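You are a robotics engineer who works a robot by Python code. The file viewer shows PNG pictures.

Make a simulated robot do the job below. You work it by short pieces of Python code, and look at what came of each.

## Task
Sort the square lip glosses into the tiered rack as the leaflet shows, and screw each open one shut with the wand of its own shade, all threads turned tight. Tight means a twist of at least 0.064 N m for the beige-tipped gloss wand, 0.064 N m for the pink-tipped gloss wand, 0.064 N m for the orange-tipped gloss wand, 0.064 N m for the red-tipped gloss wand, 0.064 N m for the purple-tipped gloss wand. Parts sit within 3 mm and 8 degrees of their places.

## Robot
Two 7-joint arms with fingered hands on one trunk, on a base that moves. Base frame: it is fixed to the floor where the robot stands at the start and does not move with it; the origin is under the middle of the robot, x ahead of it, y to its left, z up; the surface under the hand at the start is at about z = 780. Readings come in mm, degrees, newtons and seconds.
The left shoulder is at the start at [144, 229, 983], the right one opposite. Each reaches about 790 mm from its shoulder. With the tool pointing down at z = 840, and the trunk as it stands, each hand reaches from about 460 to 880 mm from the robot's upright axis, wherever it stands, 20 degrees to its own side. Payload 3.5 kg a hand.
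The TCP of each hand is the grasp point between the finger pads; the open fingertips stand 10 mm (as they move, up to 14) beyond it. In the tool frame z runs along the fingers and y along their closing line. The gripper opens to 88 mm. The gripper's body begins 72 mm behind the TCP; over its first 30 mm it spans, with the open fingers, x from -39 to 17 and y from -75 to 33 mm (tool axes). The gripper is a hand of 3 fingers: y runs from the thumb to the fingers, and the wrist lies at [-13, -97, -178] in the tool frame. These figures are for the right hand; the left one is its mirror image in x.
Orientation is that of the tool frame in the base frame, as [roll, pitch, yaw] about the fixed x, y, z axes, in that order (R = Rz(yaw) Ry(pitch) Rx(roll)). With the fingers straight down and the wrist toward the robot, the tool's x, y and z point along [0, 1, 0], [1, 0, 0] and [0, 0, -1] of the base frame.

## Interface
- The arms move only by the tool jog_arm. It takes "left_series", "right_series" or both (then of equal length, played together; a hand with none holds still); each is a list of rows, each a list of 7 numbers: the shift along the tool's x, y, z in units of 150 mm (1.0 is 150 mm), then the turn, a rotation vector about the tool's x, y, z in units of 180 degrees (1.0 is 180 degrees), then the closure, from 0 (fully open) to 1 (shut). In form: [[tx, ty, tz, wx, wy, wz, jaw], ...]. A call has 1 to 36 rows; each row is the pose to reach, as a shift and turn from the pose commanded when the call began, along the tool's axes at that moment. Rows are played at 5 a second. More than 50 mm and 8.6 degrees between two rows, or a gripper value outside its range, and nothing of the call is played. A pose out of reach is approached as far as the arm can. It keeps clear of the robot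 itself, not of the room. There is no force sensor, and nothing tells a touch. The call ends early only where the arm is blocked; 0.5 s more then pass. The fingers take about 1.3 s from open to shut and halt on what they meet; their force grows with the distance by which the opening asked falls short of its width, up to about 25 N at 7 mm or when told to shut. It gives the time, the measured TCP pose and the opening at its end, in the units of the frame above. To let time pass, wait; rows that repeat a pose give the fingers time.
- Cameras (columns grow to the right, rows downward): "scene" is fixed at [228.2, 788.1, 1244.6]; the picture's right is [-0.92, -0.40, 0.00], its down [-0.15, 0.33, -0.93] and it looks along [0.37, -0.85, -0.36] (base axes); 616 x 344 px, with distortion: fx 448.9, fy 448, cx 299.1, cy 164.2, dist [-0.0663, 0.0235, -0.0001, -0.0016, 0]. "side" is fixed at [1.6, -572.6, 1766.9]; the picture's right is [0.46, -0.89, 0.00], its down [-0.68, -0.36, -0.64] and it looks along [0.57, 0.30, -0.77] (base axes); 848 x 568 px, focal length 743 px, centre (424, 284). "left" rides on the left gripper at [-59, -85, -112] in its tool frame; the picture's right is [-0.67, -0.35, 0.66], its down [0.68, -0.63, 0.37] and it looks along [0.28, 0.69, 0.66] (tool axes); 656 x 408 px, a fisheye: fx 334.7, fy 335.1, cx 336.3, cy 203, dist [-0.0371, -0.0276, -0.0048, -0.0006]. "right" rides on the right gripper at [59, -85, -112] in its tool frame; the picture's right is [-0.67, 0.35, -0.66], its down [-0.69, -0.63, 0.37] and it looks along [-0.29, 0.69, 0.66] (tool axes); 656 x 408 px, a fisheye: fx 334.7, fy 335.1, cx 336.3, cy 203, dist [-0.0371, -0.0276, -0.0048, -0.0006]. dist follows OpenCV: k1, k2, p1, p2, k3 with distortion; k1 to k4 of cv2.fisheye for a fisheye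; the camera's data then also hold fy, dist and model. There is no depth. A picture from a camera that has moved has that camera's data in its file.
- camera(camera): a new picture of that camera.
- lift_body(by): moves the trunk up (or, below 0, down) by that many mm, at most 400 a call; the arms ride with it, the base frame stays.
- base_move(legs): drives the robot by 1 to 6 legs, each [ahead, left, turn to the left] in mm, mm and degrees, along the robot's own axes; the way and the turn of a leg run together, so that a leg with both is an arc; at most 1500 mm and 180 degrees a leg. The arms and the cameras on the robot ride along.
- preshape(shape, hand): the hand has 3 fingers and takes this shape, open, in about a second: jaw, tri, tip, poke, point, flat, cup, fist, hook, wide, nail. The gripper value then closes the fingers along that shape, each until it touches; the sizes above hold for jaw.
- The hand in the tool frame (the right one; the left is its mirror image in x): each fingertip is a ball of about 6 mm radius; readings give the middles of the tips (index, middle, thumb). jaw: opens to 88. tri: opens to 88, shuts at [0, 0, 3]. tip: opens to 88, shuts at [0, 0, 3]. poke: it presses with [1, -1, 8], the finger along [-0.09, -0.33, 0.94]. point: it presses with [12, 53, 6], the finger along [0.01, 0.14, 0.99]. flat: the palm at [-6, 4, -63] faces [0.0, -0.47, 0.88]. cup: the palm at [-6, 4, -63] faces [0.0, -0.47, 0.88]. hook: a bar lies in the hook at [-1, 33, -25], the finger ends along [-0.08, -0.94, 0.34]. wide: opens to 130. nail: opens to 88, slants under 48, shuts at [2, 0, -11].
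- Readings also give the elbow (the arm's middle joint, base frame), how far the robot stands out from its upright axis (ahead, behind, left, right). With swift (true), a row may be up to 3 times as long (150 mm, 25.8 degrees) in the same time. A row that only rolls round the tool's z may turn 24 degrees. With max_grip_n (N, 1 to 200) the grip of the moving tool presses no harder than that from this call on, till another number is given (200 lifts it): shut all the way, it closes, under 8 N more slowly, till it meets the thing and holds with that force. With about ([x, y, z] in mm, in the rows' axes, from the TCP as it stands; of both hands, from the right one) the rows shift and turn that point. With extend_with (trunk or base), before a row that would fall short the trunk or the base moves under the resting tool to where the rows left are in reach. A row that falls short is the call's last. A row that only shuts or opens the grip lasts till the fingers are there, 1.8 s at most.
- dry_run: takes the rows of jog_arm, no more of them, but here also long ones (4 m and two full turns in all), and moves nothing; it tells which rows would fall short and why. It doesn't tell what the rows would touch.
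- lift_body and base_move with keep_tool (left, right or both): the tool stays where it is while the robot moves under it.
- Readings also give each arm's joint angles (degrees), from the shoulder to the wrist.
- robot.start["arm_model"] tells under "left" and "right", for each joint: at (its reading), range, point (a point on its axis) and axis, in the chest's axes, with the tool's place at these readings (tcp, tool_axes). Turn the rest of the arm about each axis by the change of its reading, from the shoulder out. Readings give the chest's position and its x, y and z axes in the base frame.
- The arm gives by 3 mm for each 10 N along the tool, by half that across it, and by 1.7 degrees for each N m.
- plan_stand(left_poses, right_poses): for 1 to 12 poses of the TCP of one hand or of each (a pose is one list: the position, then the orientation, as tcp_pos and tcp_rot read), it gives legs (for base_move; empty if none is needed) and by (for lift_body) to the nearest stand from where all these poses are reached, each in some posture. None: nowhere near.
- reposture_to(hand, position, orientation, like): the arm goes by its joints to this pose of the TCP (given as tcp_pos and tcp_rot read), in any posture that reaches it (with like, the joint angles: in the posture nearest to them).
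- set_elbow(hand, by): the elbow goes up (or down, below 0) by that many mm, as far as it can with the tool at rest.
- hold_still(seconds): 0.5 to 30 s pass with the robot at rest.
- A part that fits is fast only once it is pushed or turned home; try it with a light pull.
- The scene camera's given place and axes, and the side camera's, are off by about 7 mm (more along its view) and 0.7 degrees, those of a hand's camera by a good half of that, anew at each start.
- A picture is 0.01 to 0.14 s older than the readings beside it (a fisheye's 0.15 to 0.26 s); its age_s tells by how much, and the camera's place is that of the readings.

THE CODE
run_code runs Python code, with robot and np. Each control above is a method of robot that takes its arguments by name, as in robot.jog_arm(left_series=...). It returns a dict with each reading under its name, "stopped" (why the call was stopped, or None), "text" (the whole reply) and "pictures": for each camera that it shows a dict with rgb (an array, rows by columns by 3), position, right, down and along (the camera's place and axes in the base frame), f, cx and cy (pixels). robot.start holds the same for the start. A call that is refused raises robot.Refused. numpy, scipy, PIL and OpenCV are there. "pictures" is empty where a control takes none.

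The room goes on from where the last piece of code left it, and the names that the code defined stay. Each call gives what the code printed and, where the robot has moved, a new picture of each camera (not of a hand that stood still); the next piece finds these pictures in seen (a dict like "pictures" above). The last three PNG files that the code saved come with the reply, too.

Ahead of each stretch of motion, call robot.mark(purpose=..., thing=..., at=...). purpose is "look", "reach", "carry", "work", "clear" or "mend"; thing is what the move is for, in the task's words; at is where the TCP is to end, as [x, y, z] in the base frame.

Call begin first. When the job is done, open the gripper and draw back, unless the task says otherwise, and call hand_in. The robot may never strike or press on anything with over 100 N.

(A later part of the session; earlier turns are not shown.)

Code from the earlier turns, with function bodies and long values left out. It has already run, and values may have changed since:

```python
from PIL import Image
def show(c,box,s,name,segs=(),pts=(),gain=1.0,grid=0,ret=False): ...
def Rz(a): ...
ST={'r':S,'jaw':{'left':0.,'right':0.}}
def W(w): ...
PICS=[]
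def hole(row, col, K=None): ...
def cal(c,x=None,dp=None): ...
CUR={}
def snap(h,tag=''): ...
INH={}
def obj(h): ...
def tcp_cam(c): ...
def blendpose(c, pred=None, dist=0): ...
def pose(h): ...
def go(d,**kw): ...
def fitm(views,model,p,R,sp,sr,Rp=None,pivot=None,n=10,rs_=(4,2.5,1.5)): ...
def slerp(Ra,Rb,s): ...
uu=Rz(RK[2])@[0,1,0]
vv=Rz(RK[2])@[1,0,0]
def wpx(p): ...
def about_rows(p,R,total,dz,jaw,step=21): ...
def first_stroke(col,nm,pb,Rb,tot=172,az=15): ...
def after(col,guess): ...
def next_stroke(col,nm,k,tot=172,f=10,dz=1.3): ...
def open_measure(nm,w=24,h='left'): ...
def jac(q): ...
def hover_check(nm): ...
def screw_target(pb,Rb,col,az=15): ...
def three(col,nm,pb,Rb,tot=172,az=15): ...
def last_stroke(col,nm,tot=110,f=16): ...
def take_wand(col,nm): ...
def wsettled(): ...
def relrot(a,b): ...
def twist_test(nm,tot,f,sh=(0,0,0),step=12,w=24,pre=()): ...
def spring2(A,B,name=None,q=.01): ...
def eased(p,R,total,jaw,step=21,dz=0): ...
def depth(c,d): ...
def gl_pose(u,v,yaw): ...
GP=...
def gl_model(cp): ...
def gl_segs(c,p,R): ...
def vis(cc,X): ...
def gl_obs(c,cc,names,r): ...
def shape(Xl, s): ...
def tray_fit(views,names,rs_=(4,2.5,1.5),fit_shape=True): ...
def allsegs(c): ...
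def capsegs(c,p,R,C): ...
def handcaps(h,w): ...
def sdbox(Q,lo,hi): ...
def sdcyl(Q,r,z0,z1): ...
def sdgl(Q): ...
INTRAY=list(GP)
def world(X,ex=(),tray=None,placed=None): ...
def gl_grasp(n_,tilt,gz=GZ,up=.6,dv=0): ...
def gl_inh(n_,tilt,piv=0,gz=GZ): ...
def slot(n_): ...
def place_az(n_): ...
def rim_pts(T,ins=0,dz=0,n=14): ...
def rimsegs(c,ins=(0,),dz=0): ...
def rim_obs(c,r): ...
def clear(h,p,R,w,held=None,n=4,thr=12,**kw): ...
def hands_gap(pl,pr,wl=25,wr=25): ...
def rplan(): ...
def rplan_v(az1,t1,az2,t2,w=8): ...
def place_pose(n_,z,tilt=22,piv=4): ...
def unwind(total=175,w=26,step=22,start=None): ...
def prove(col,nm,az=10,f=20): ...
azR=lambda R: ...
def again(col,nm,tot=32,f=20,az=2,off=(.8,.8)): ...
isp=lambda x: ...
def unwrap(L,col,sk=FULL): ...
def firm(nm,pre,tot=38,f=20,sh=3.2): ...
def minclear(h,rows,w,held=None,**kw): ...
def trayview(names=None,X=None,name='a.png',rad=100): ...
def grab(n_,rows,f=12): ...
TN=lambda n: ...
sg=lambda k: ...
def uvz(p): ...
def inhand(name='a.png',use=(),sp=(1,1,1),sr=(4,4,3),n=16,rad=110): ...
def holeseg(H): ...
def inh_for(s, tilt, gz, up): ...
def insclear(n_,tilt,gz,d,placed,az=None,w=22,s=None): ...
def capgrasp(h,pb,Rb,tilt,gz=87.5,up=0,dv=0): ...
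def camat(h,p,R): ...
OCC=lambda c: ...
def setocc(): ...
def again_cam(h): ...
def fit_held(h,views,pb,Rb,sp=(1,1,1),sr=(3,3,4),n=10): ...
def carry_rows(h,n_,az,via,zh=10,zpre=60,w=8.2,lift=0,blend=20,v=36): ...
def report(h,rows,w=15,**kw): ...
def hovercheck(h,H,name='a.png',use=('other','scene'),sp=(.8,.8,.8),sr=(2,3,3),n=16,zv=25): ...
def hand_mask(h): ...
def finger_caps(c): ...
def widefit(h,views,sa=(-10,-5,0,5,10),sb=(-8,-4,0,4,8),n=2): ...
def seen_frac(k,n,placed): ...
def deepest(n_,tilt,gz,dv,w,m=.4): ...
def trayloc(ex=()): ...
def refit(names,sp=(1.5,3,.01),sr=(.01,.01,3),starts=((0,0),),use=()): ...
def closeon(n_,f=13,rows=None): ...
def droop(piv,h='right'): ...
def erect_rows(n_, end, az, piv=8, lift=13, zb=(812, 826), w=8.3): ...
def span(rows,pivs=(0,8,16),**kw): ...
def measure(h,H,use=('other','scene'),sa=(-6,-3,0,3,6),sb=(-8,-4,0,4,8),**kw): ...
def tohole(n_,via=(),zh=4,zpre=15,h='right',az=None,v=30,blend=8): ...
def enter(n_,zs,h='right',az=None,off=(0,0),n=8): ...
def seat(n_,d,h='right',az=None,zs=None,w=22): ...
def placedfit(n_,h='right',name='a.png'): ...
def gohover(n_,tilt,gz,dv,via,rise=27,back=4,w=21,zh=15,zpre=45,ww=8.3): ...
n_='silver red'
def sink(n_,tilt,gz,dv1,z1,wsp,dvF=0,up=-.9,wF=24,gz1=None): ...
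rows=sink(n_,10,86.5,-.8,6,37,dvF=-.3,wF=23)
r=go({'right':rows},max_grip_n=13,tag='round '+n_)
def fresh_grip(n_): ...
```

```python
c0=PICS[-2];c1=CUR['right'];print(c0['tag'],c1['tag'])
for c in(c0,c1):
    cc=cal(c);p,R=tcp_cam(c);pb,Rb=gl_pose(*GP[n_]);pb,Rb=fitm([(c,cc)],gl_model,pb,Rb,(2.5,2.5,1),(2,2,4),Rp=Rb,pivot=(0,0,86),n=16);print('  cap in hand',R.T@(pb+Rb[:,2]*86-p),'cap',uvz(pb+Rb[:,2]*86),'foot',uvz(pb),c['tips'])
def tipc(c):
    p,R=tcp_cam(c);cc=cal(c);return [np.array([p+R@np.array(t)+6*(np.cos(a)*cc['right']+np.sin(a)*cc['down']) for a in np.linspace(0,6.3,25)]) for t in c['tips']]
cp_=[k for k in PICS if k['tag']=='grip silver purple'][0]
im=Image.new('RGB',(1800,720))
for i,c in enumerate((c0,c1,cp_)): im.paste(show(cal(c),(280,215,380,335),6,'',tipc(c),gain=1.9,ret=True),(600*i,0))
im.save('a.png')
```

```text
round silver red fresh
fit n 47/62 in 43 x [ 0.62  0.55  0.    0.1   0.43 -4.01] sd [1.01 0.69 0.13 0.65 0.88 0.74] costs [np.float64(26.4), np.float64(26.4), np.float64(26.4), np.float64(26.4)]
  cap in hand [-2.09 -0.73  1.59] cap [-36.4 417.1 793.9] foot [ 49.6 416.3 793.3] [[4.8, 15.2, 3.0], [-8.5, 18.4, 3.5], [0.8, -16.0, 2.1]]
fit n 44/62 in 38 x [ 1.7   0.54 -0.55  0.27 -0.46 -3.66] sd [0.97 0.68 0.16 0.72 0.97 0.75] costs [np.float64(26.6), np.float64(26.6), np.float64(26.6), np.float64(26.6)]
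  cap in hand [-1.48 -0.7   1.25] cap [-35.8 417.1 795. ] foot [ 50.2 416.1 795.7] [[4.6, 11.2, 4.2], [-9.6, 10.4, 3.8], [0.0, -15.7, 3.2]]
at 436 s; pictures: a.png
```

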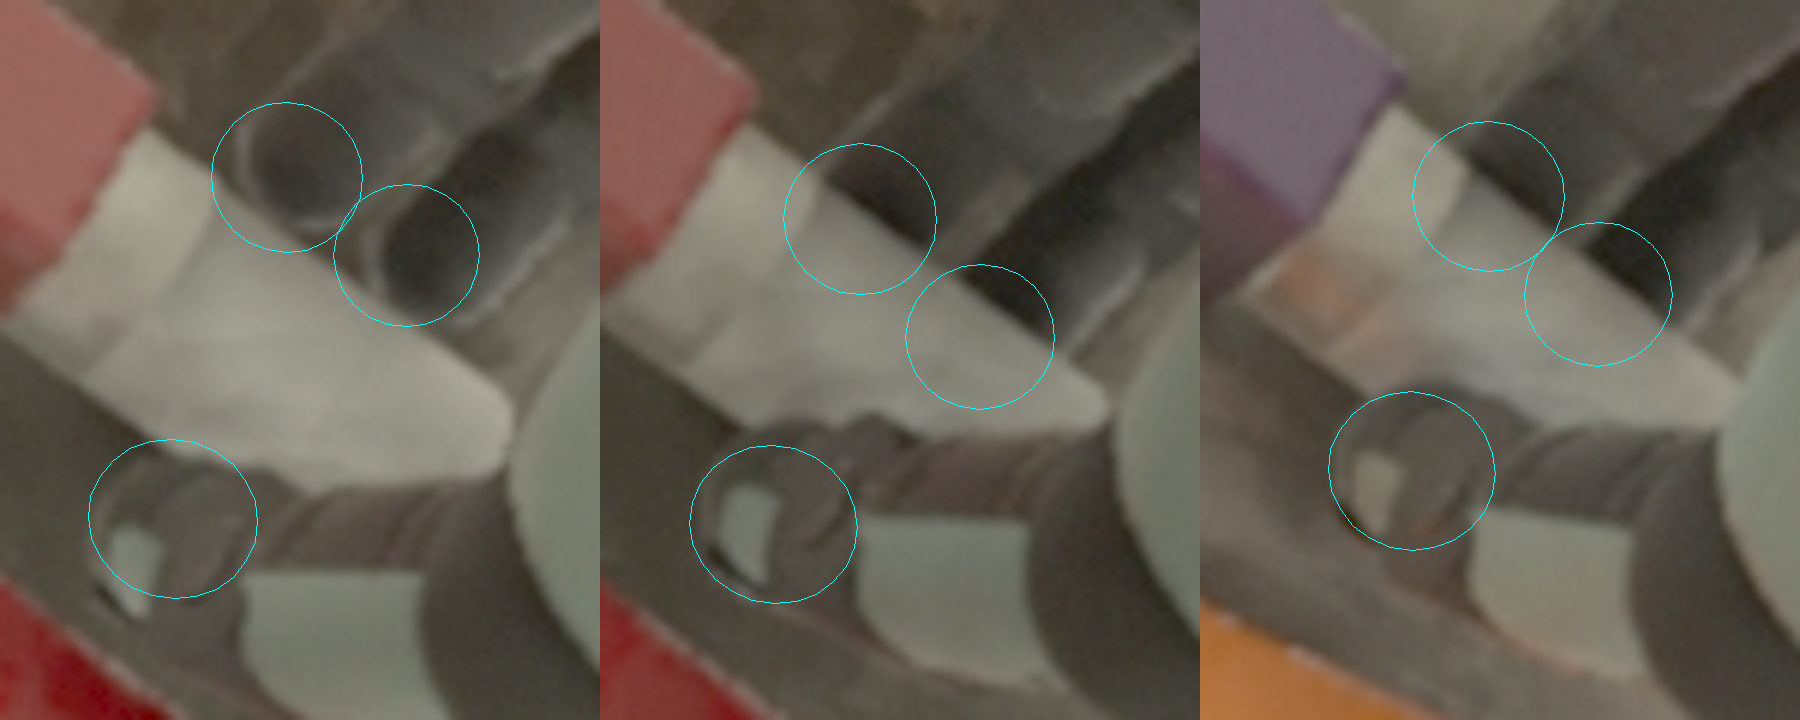

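```python
def nominal_inh(n_):
    p,R=pose('right');pb,Rb=gl_pose(*GP[n_]);b,M=R.T@(pb-p),R.T@Rb;t=np.array(CUR['right']['tips']);b[1]+=np.clip(((t[0,1]+t[1,1])/2+t[2,1])/2-(b+M[:,2]*86)[1],-1.5,1.5)*.6;INH['right']=(b,M)
def erect(n_,end,piv=3,az=None,zb=(812,826)):
    INTRAY.remove(n_) if n_ in INTRAY else None
    rows=erect_rows(n_,end,place_az(n_) if az is None else az,piv=piv,zb=zb);span(rows[2:],(0,14));H=hole(*slot(n_))
    assert minclear('right',rows[2:],15,held=INH['right'])[1][0]>5
    robot.mark(purpose='carry',thing=TN(n_),at=list(H+[0,0,60]));r=go({'right':rows},tag='upright '+n_);print(r['right_fingertips'])
    droop(piv+1);measure('right',H)
nominal_inh(n_);print(INH['right'][0]);erect(n_,(190,460,866))
```

```text
[82.34 -0.94 17.95]
0 ([6.3, 7.0, 8.5, 12.0, 17.2, 20.6, 24.6, 29.8, 36.2, 43.4, 47.1, 50.9, 46.8, 34.7, 30.7], (6.3, 'gloss', 'silver orange'))
14 ([6.3, 6.2, 6.5, 6.8, 3.6, 5.3, 12.2, 19.8, 28.2, 37.7, 44.4, 51.9, 48.8, 35.6, 31.3], (3.6, 'gloss', 'gold orange'))
right [490.82  44.05 949.39] [-178.55   77.21  163.69] read-cmd [-2.46 -0.12 -1.06] w 14.3 rows 17 
   q [67.3, 50.4, -93.3, 126.1, -0.7, -87.5, 49.0] elb [297.2, -263.0, 1105.9] t 439.9
[[6.1, 11.9, 3.1], [-8.9, 12.2, 3.3], [2.0, -12.9, 1.8]]
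locate n 55 in 42 rms px 0.35 shift from first guess [ 0.12 -0.2   0.16  0.02 -0.12 -0.05]
[(137, -3, 0), (140, -6, 0), (140, -3, -4), (140, 6, 8), (141, 3, 4)]
in hand [82.75  3.91 19.54] axis [-98.09  -3.74 -19.1 ] xaxis [ 19.37  -9.27 -97.67]
locate n 8 in 6 rms px 0.16 shift from first guess [ 0.68 -0.62 -0.29 -0.   -0.04 -0.25]
locate n 55 in 45 rms px 0.45 shift from first guess [ 0.07 -0.24  0.09  0.01 -0.08 -0.02]
fit n 109/194 in 86 x [-0.03 -1.02 -0.11  0.84 -0.44 -4.75] sd [0.39 0.26 0.13 0.3  0.41 0.94] costs [np.float64(120.8), np.float64(120.9), np.float64(120.9), np.float64(120.9)]
in hand [82.97  3.62 18.98] axis [-98.26  -2.23 -18.43] xaxis [ 18.46  -1.02 -98.28]
pitch 10.6 tips (along, past the axis, side): [[78.3, -1.4, -10.0], [93.0, 1.5, -10.7], [83.1, -2.0, 14.7]]
in rack axes (back,left,up): offset [ 26.99 -96.45  27.63] lean [ 2.12 -0.98] turn 0.2
at 440 s; pictures: scene, right, side, a.png
```

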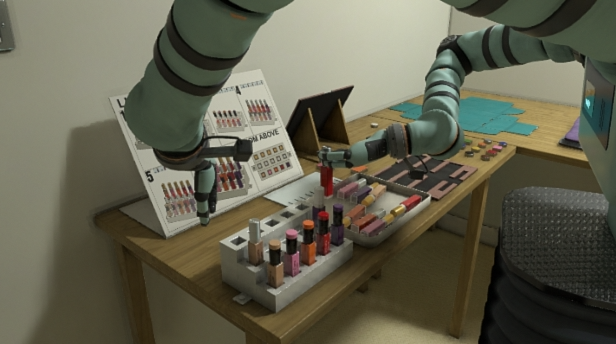

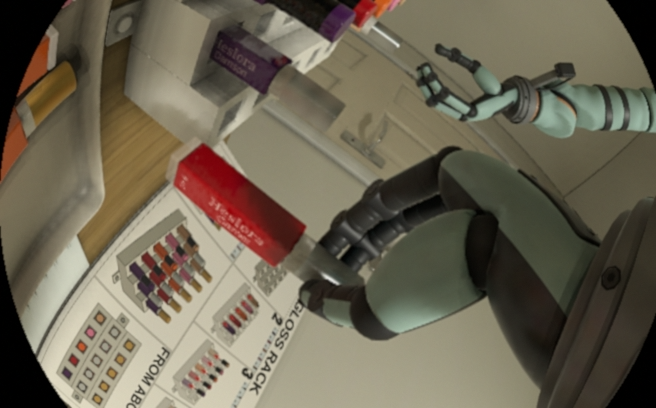

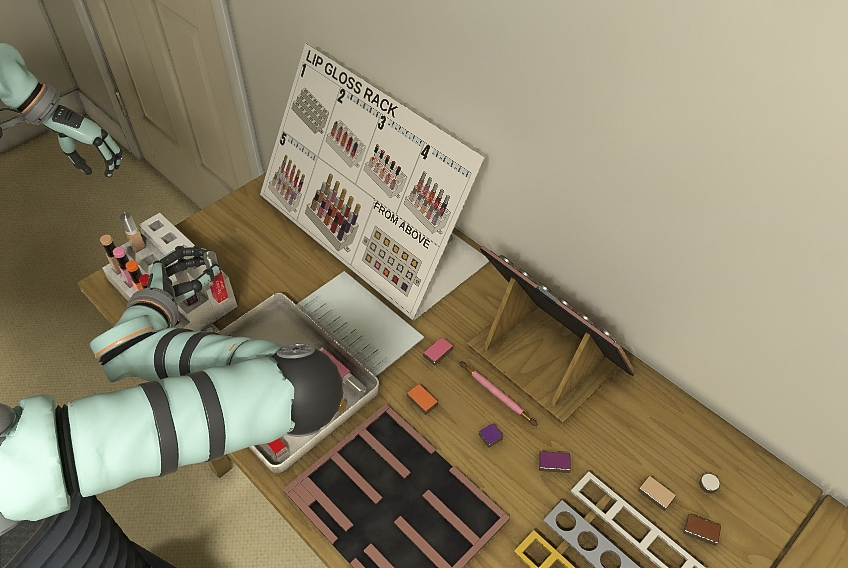

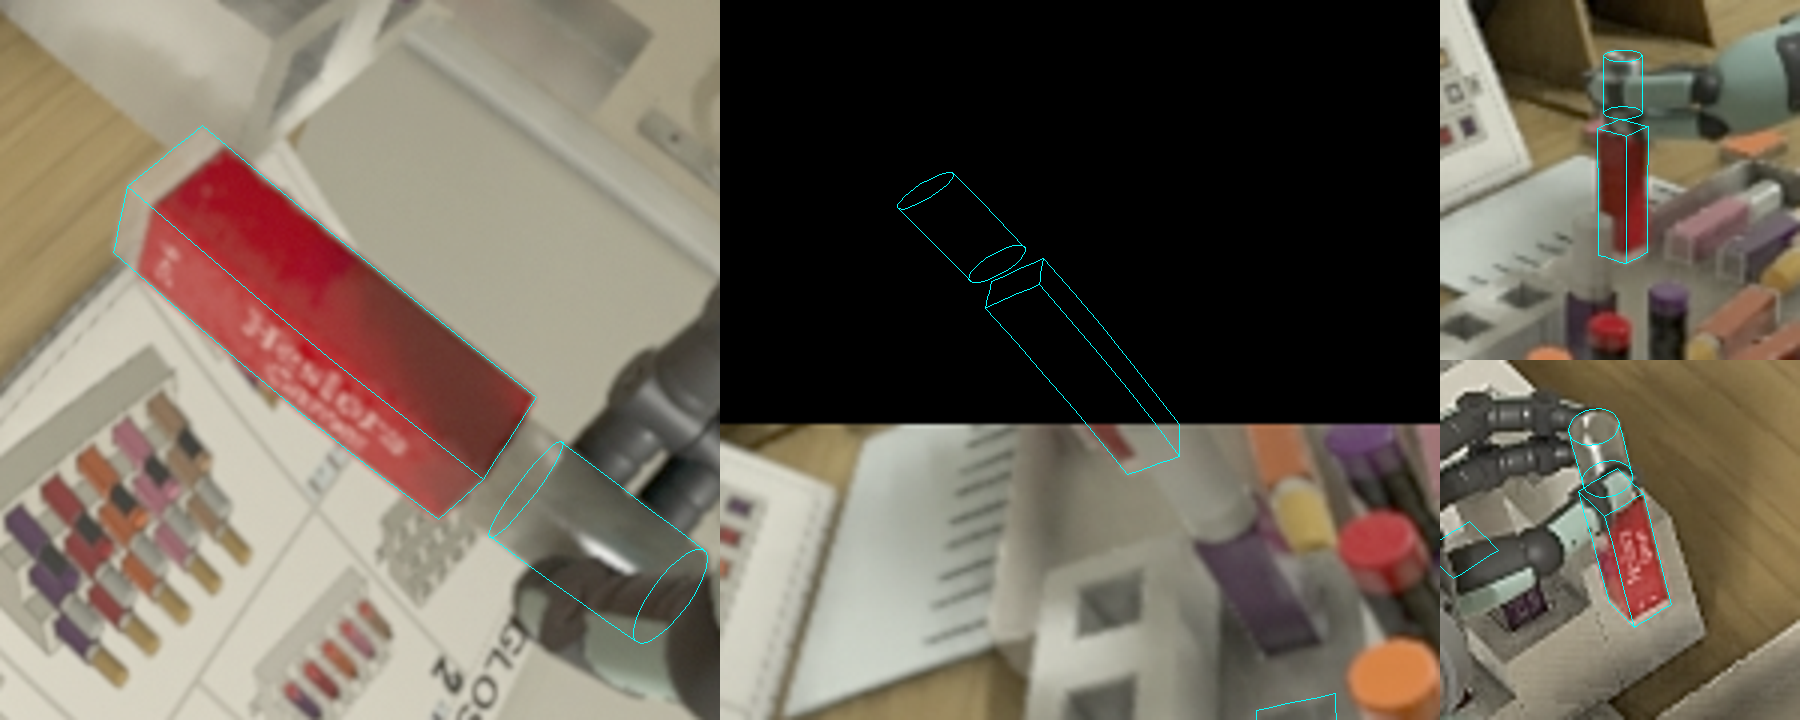

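```python
tohole(n_,via=[(235,464,876),(283,460,876)],zpre=32,blend=12)
```

```text
([21.7, 12.4, 13.5, 14.9, 12.4, 13.1, 9.5], (9.5, 'gloss', 'tier2')) 134
right [491.91 145.83 925.65] [-172.92   79.29  169.01] read-cmd [-1.29  1.2   0.24] w 13.2 rows 9 
   q [66.7, 29.1, -91.6, 111.4, 3.5, -95.4, 46.4] elb [323.4, -166.4, 1060.3] t 442.6
[[6.1, 11.9, 3.1], [-8.9, 12.2, 3.3], [1.1, -13.1, 1.3]]
few edges 1
locate n 46 in 34 rms px 0.32 shift from first guess [-0.2  -0.49 -0.19 -0.05 -0.03  0.14]
fit n 128/194 in 101 x [-0.37 -0.13  0.21  1.41  0.17 -1.48] sd [0.25 0.23 0.15 0.3  0.27 0.95] costs [np.float64(100.0), np.float64(100.1), np.float64(100.1), np.float64(100.1)]
in hand [82.7   1.66 19.6 ] axis [-98.23   0.24 -18.72] xaxis [ 18.72   1.57 -98.22]
pitch 10.8 tips (along, past the axis, side): [[78.4, -1.9, -10.1], [93.1, 1.1, -10.3], [83.5, -2.7, 15.0]]
in rack axes (back,left,up): offset [-0.13 -1.65  4.31] lean [-0.15  1.45] turn -1.3
[(12, (3.6, 'thumb', 'in14')), (15, (3.5, 'thumb', 'in14')), (18, (3.5, 'thumb', 'in14')), (21, (3.5, 'thumb', 'in14')), (24, (1.6, 'index', 'in02')), (27, (-0.5, 'index', 'in02'))]
at 443 s; pictures: scene, right, side, a.png
```

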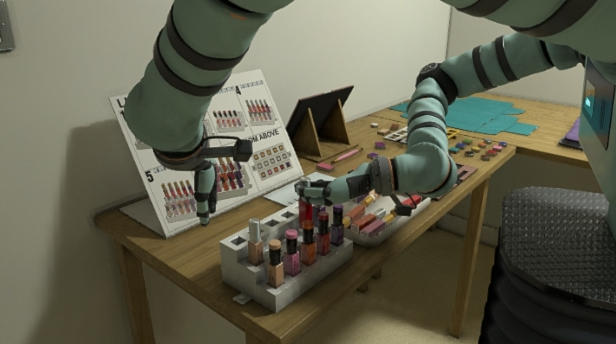

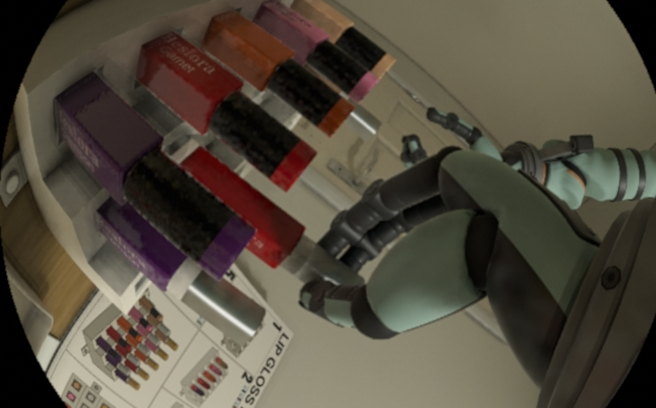

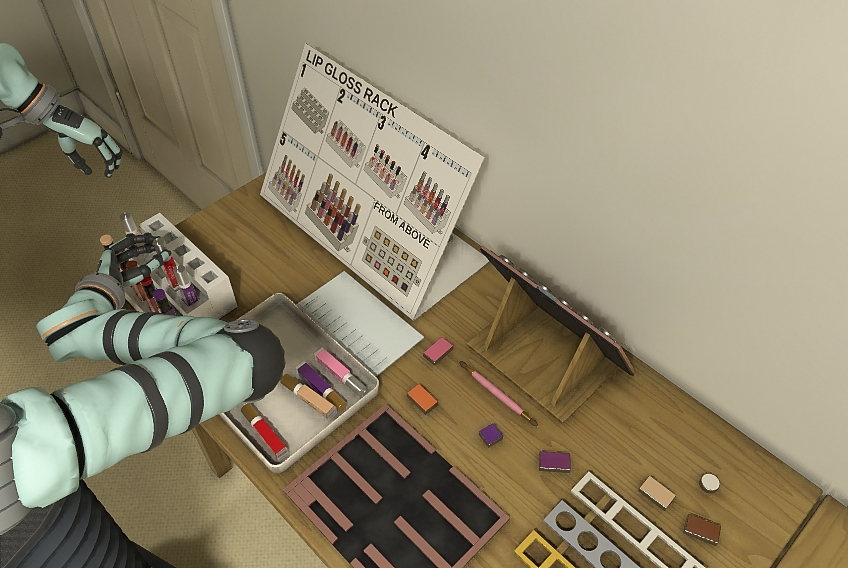

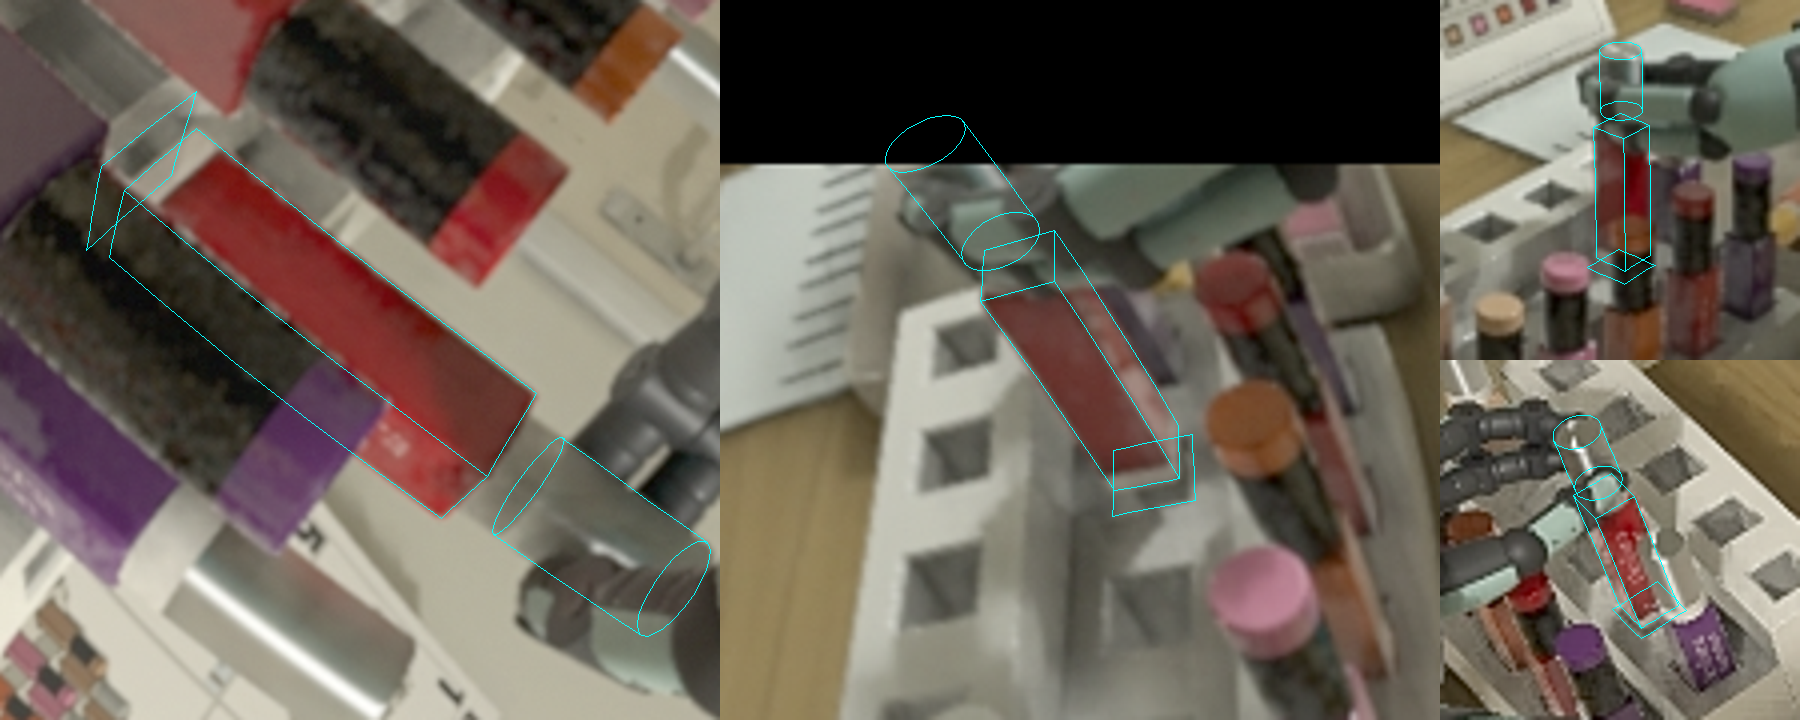

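```python
def put(n_,d,off=(0,.3),w=25,az=None):
    b0=INH['right'][0].copy();enter(n_,[2.5,-1,-5.5],off=off,az=az);H=hole(*slot(n_));z=(obj('right')[0]-H)[2];sl=np.linalg.norm(INH['right'][0])-np.linalg.norm(b0)
    print('depth',z,'slip',sl);assert z<-3.8 and abs(sl)<1.2,'look'
    seat(n_,d,w=w,az=az)
put(n_,22)
```

```text
right [492.4  145.5  915.85] [179.7   79.3  162.91] read-cmd [0.6  0.16 0.03] w 13.2 rows 3 
   q [66.0, 29.4, -93.0, 109.9, -0.2, -93.0, 48.3] elb [321.7, -169.0, 1053.0] t 443.5
[[6.1, 11.9, 3.1], [-8.9, 12.2, 3.3], [1.1, -13.1, 1.3]]
few edges 1
locate n 41 in 32 rms px 0.23 shift from first guess [-0.1  -0.64 -0.18 -0.   -0.09  0.07]
fit n 122/194 in 91 x [-0.06 -0.03  0.22 -0.18  0.26  0.38] sd [0.24 0.25 0.15 0.3  0.27 1.23] costs [np.float64(108.4), np.float64(108.4), np.float64(108.9), np.float64(108.9)]
in hand [82.39  1.95 19.98] axis [-98.15  -0.06 -19.16] xaxis [ 19.16   0.9  -98.14]
pitch 11.0 tips (along, past the axis, side): [[78.1, -1.9, -10.0], [92.8, 1.1, -10.3], [83.4, -2.8, 15.0]]
in rack axes (back,left,up): offset [ 0.74  0.59 -5.26] lean [-0.34 -0.1 ] turn 0.3
depth -5.255002675792298 slip -0.20278233760066655
[-12.4 -19.5 -22. ] [(2.0, 'thumb', 'in14'), (2.2, 'index', 'in02')]
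right [491.94 145.27 899.16] [179.91  78.89 163.  ] read-cmd [-0.28  0.33  0.11] w 13.2 rows 3 
   q [65.3, 28.5, -94.7, 107.7, -1.7, -92.3, 50.4] elb [320.0, -165.0, 1050.6] t 444.6
[[6.1, 11.9, 3.1], [-8.9, 12.2, 3.3], [1.1, -13.1, 1.3]]
right [491.92 145.31 899.2 ] [179.82  78.86 163.  ] read-cmd [-0.07  0.12  0.11] w 23.0 rows 1 
   q [65.4, 28.5, -94.7, 107.7, -1.6, -92.3, 50.3] elb [320.0, -165.0, 1050.6] t 445.7
few edges 0
locate n 44 in 34 rms px 0.19 shift from first guess [-0.04 -0.37 -0.   -0.   -0.1   0.08]
placed: costs [80, 83, 93] foot [  0.09   0.52 -26.68] lean [-0.01  0.42] turn 0.1
at 446 s; pictures: scene, right, side, a.png
```

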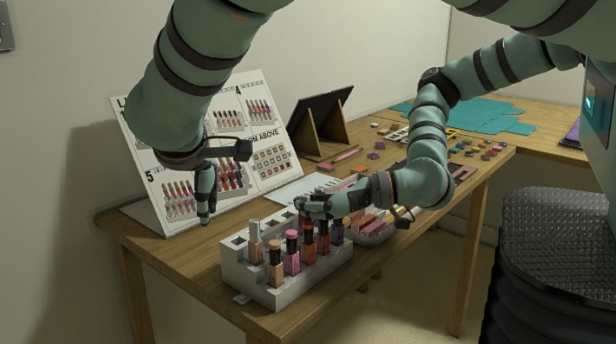

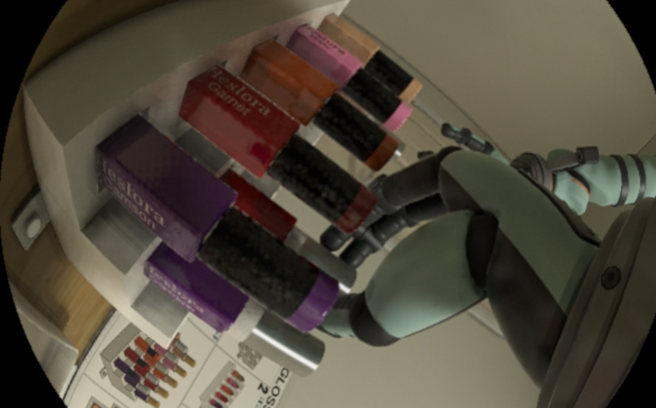

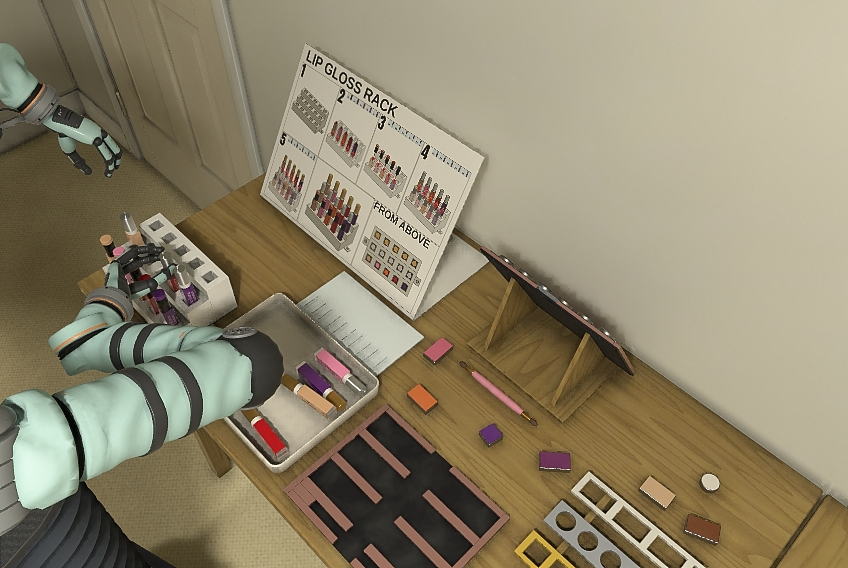

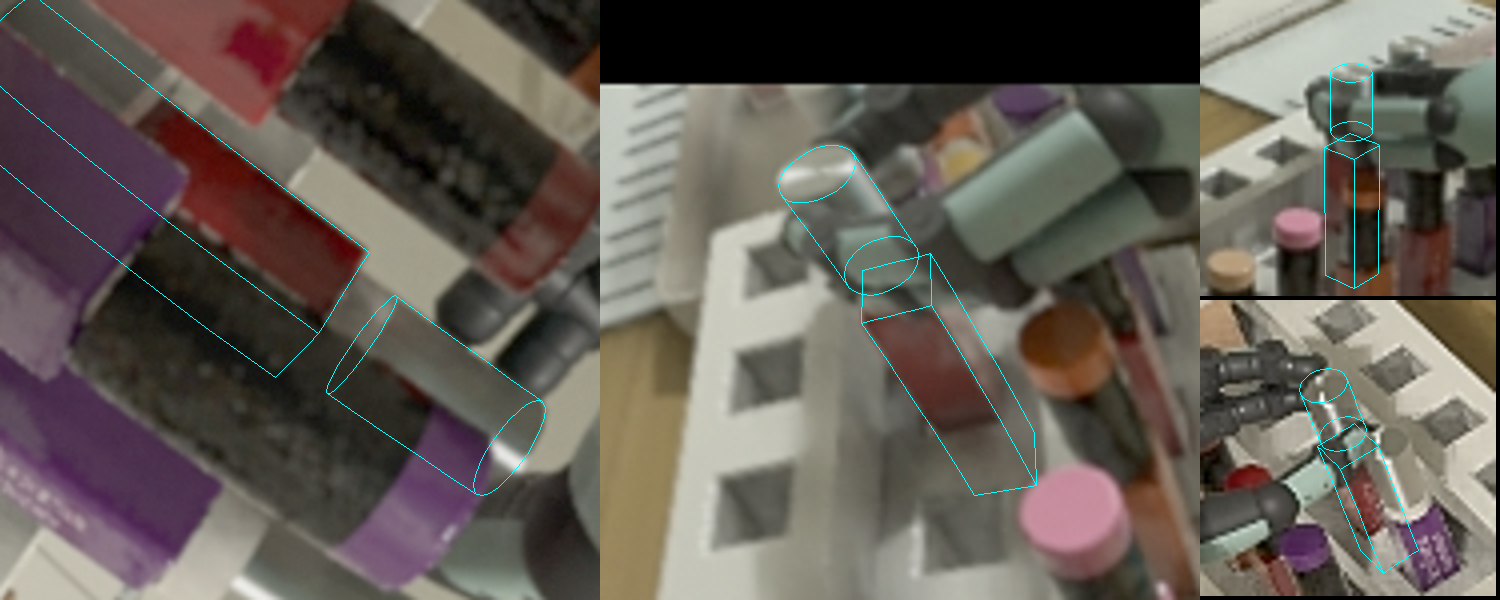

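```python
n_='silver orange'
for gz in(99,100,101,102): print(gz,deepest(n_,10,gz,-.3,21),clear('right',*gl_grasp(n_,10,gz,up=0,dv=-.3),21,n=4,thr=4))
gohover(n_,10,101,-.3,[((205,420,945),.22)],rise=30)
```

```text
99 (np.float64(7.5), 'thumb tip', 'gold pink') [(-0.8, 'thumb tip', 'gold pink'), (0.8, 'thumb tip', 'silver orange')]
100 (np.float64(3.5), 'thumb tip', 'gold pink') [(0.2, 'thumb tip', 'gold pink'), (0.8, 'thumb tip', 'silver orange'), (3.3, 'thumb', 'gold red')]
101 (np.float64(-2.0), '', '') [(0.8, 'thumb tip', 'silver orange'), (1.1, 'thumb tip', 'gold pink'), (2.3, 'thumb', 'gold red')]
102 (np.float64(-2.0), '', '') [(0.8, 'thumb tip', 'silver orange'), (1.4, 'thumb', 'gold red'), (2.1, 'thumb tip', 'gold pink')]
([1.5, 2.8, 10.2, 18.0, 21.9, 29.5, 33.7, 39.0, 46.1, 55.0, 65.4, 75.8, 67.5, 59.5, 52.0, 44.4, 36.7, 25.7, 10.4, 5.5], (1.5, 'index tip', 'in13')) 144
right [403.58 -65.65 810.79] [179.89 -10.03  69.98] read-cmd [-1.56 -0.13 -0.68] w 21.5 rows 20 
   q [11.0, 39.1, -31.8, 125.8, 34.9, -98.2, 101.2] elb [97.9, -277.3, 940.8] t 450.2
[[4.6, 16.5, 3.5], [-9.8, 17.1, 2.8], [-0.6, -16.6, 2.5]]
locate_by n 249 in 210 shift [ 1.33  1.2  -0.44 -0.02 -0.09 -0.07]
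[ 0.9 -0.3 14.1]
at 450 s; pictures: scene, right, side, a.png
```

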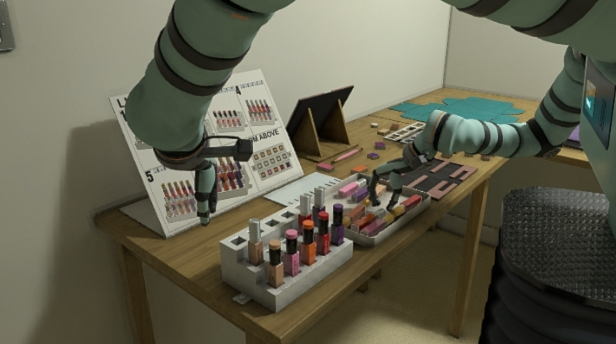

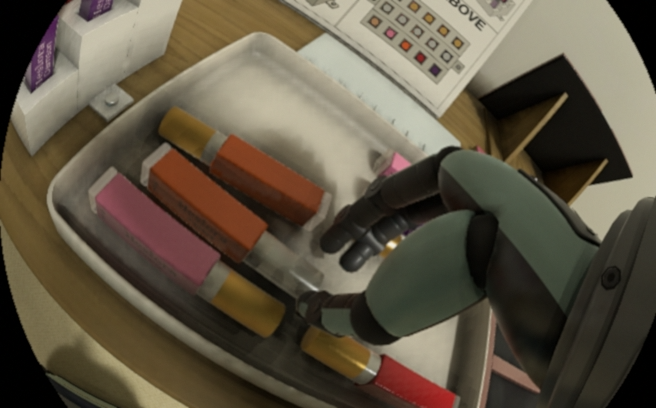

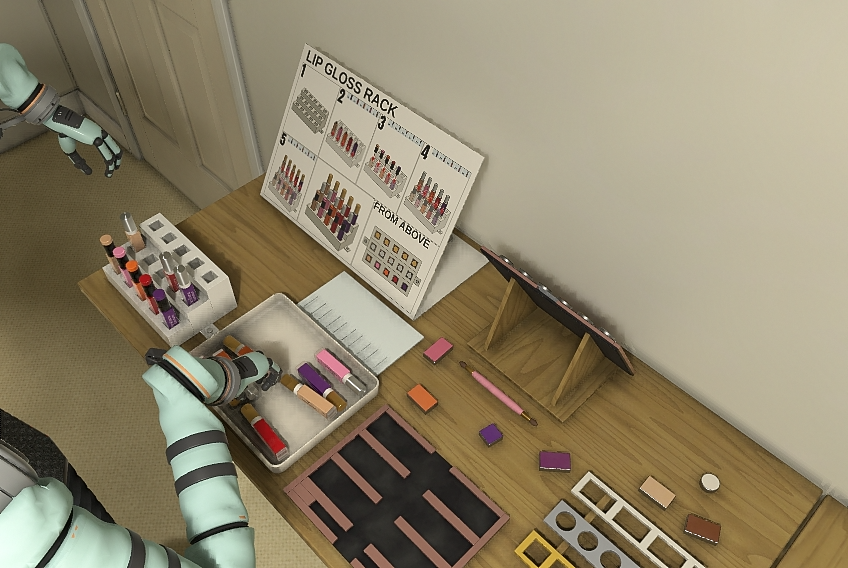

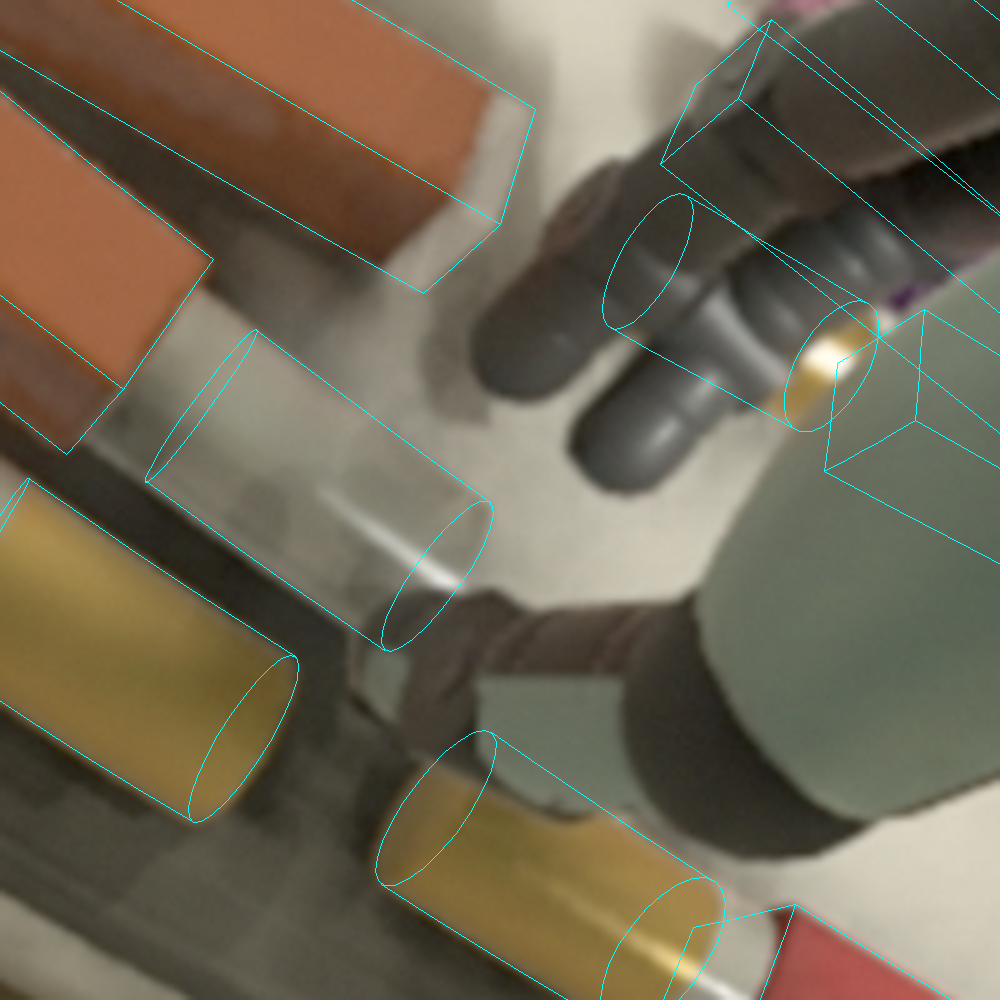

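```python
t1,Rk=gl_grasp(n_,10,100.6,up=1,dv=-.4);R2=Rz(-5)@Rk;t2=t1+vv*10+uu*1.2
rows=[(t1+[0,0,6],Rk,W(21)),(t1,Rk,W(21)),(t1+vv*3.5,slerp(Rk,R2,.33),W(21)),(t1+vv*7.5+uu*.7,slerp(Rk,R2,.75),W(21)),(t2,R2,W(21))]
for p,R,_ in rows: print(clear('right',p,R,21,ex=[n_],n=3,thr=4))
robot.mark(purpose='reach',thing=TN(n_),at=list(t2+uu*14));r=go({'right':rows},max_grip_n=13,tag='pushed '+n_);print(r['right_fingertips'])
trayloc(ex=[n_,'gold orange']);print(uvz(pose('right')[0])-uvz(t2))
refit([n_],starts=((0,0),(-2,6),(-3,9),(-3,12),(0,9)));refit(['gold orange'],starts=((0,0),(3,-1),(6,-1)));trayview()
```

```text
[(1.6, 'thumb tip', 'gold pink')]
[(0.8, 'thumb tip', 'gold pink'), (3.0, 'thumb', 'gold red')]
[(1.5, 'thumb tip', 'gold pink')]
[(2.8, 'thumb', 'gold pink'), (3.0, 'index', 'gold orange')]
[(1.7, 'index', 'gold orange'), (3.9, 'thumb', 'gold pink')]
right [415.07 -67.3  797.45] [-179.88   -9.97   65.02] read-cmd [ 0.31 -0.88  0.09] w 21.5 rows 5 
   q [11.4, 35.6, -31.5, 121.7, 32.2, -99.2, 103.8] elb [102.5, -262.2, 930.5] t 452.3
[[4.6, 16.5, 3.5], [-9.8, 17.1, 2.8], [-0.6, -16.6, 2.5]]
locate_by n 142 in 112 shift [ 0.17 -0.38  0.11 -0.02 -0.06  0.02]
[-0.6  0.6  0.3]
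silver orange cost [28, 28, 29] moved: bottom [ 0.3 -2.6] cap [0.5 8.4]
gold orange cost [16, 36, 46] moved: bottom [0.4 0.1] cap [0.5 0.7]
at 452 s; pictures: scene, right, side, a.png
```

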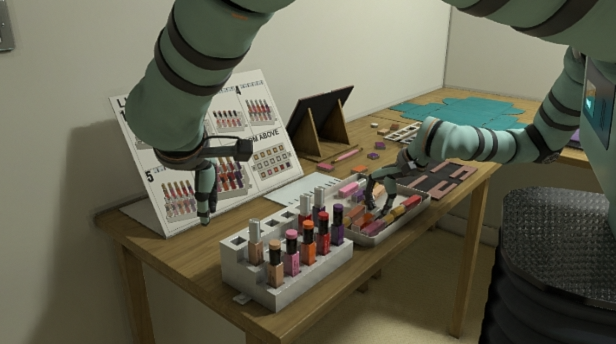

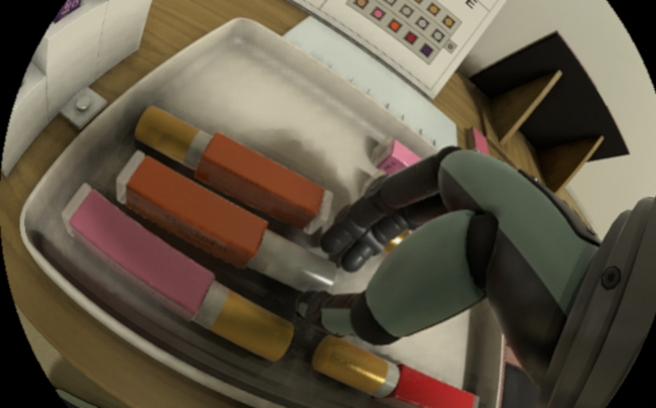

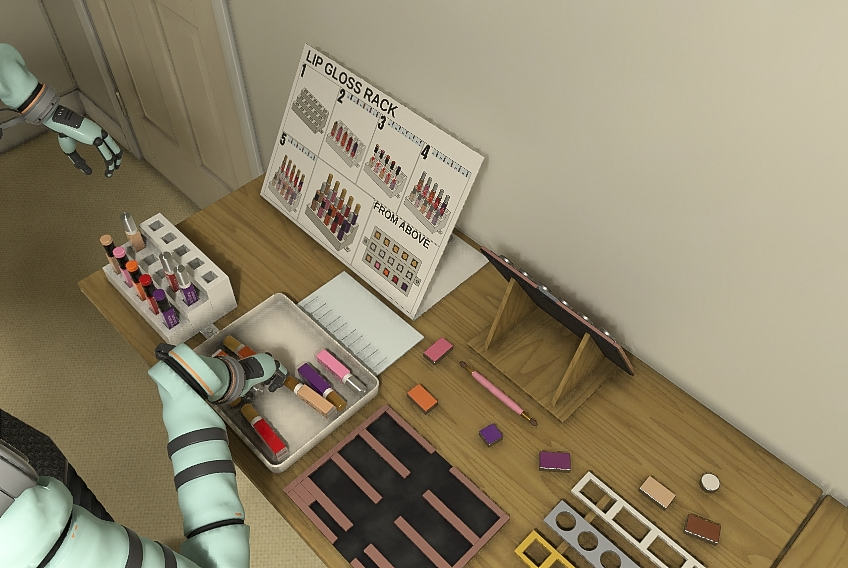

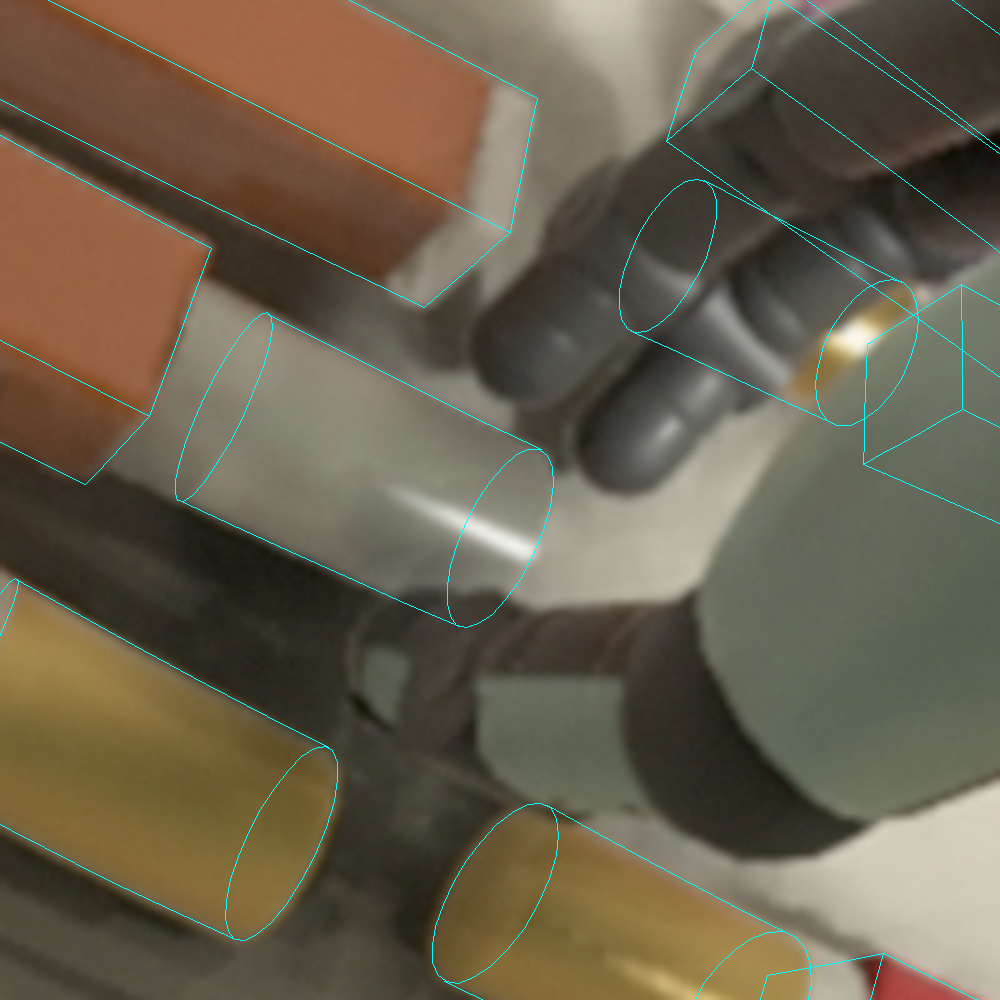

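```python
tF,Rk=gl_grasp(n_,10,87.5,up=-.9,dv=-.3);p0,R0=pose('right');rows=[]
for s,z in((.3,.9),(.65,.5),(.95,.3),(1,0)):
    p=p0+(tF-p0)*s;p[2]=tF[2]+z;rows.append((p,slerp(R0,Rk,min(1,s*1.5)),W(21)));print(clear('right',*rows[-1][:2],21,n=3,thr=3))
r=go({'right':rows},max_grip_n=13,tag='round '+n_);print(r['right_fingertips'])
trayloc(ex=[n_,'gold orange']);print(uvz(pose('right')[0])-uvz(tF))
refit([n_],starts=((0,0),(0,-2),(0,2)));refit(['gold orange'],sp=(3,3,.01),starts=((0,0),(3,-1),(6,-1),(9,0)));trayview()
```

```text
[(-2.2, 'index', 'gold orange'), (0.2, 'thumb tip', 'silver orange'), (2.9, 'thumb', 'gold pink')]
[(-2.7, 'index', 'gold orange'), (0.6, 'thumb tip', 'silver orange'), (1.6, 'thumb', 'gold pink')]
[(-2.7, 'index', 'gold orange'), (0.8, 'thumb', 'gold pink'), (0.8, 'thumb tip', 'silver orange')]
[(-2.8, 'index', 'gold orange'), (0.6, 'thumb', 'gold pink'), (0.8, 'thumb tip', 'silver orange')]
right [417.07 -54.69 795.67] [-179.9    -9.88   77.12] read-cmd [-1.55  0.33  0.4 ] w 21.5 rows 4 
   q [14.2, 41.0, -35.0, 121.1, 34.9, -89.1, 94.3] elb [114.8, -282.2, 947.9] t 453.6
[[4.6, 16.5, 3.5], [-8.6, 17.0, 2.9], [-0.6, -16.6, 2.5]]
locate_by n 108 in 96 shift [ 0.58 -0.22 -0.4  -0.02  0.02  0.01]
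[-0.1  0.  -0.2]
silver orange cost [44, 45, 53] moved: bottom [0.2 0.8] cap [0.1 0.4]
gold orange cost [38, 43, 46] moved: bottom [3.  1.8] cap [3.  1.5]
at 454 s; pictures: scene, right, side, a.png
```

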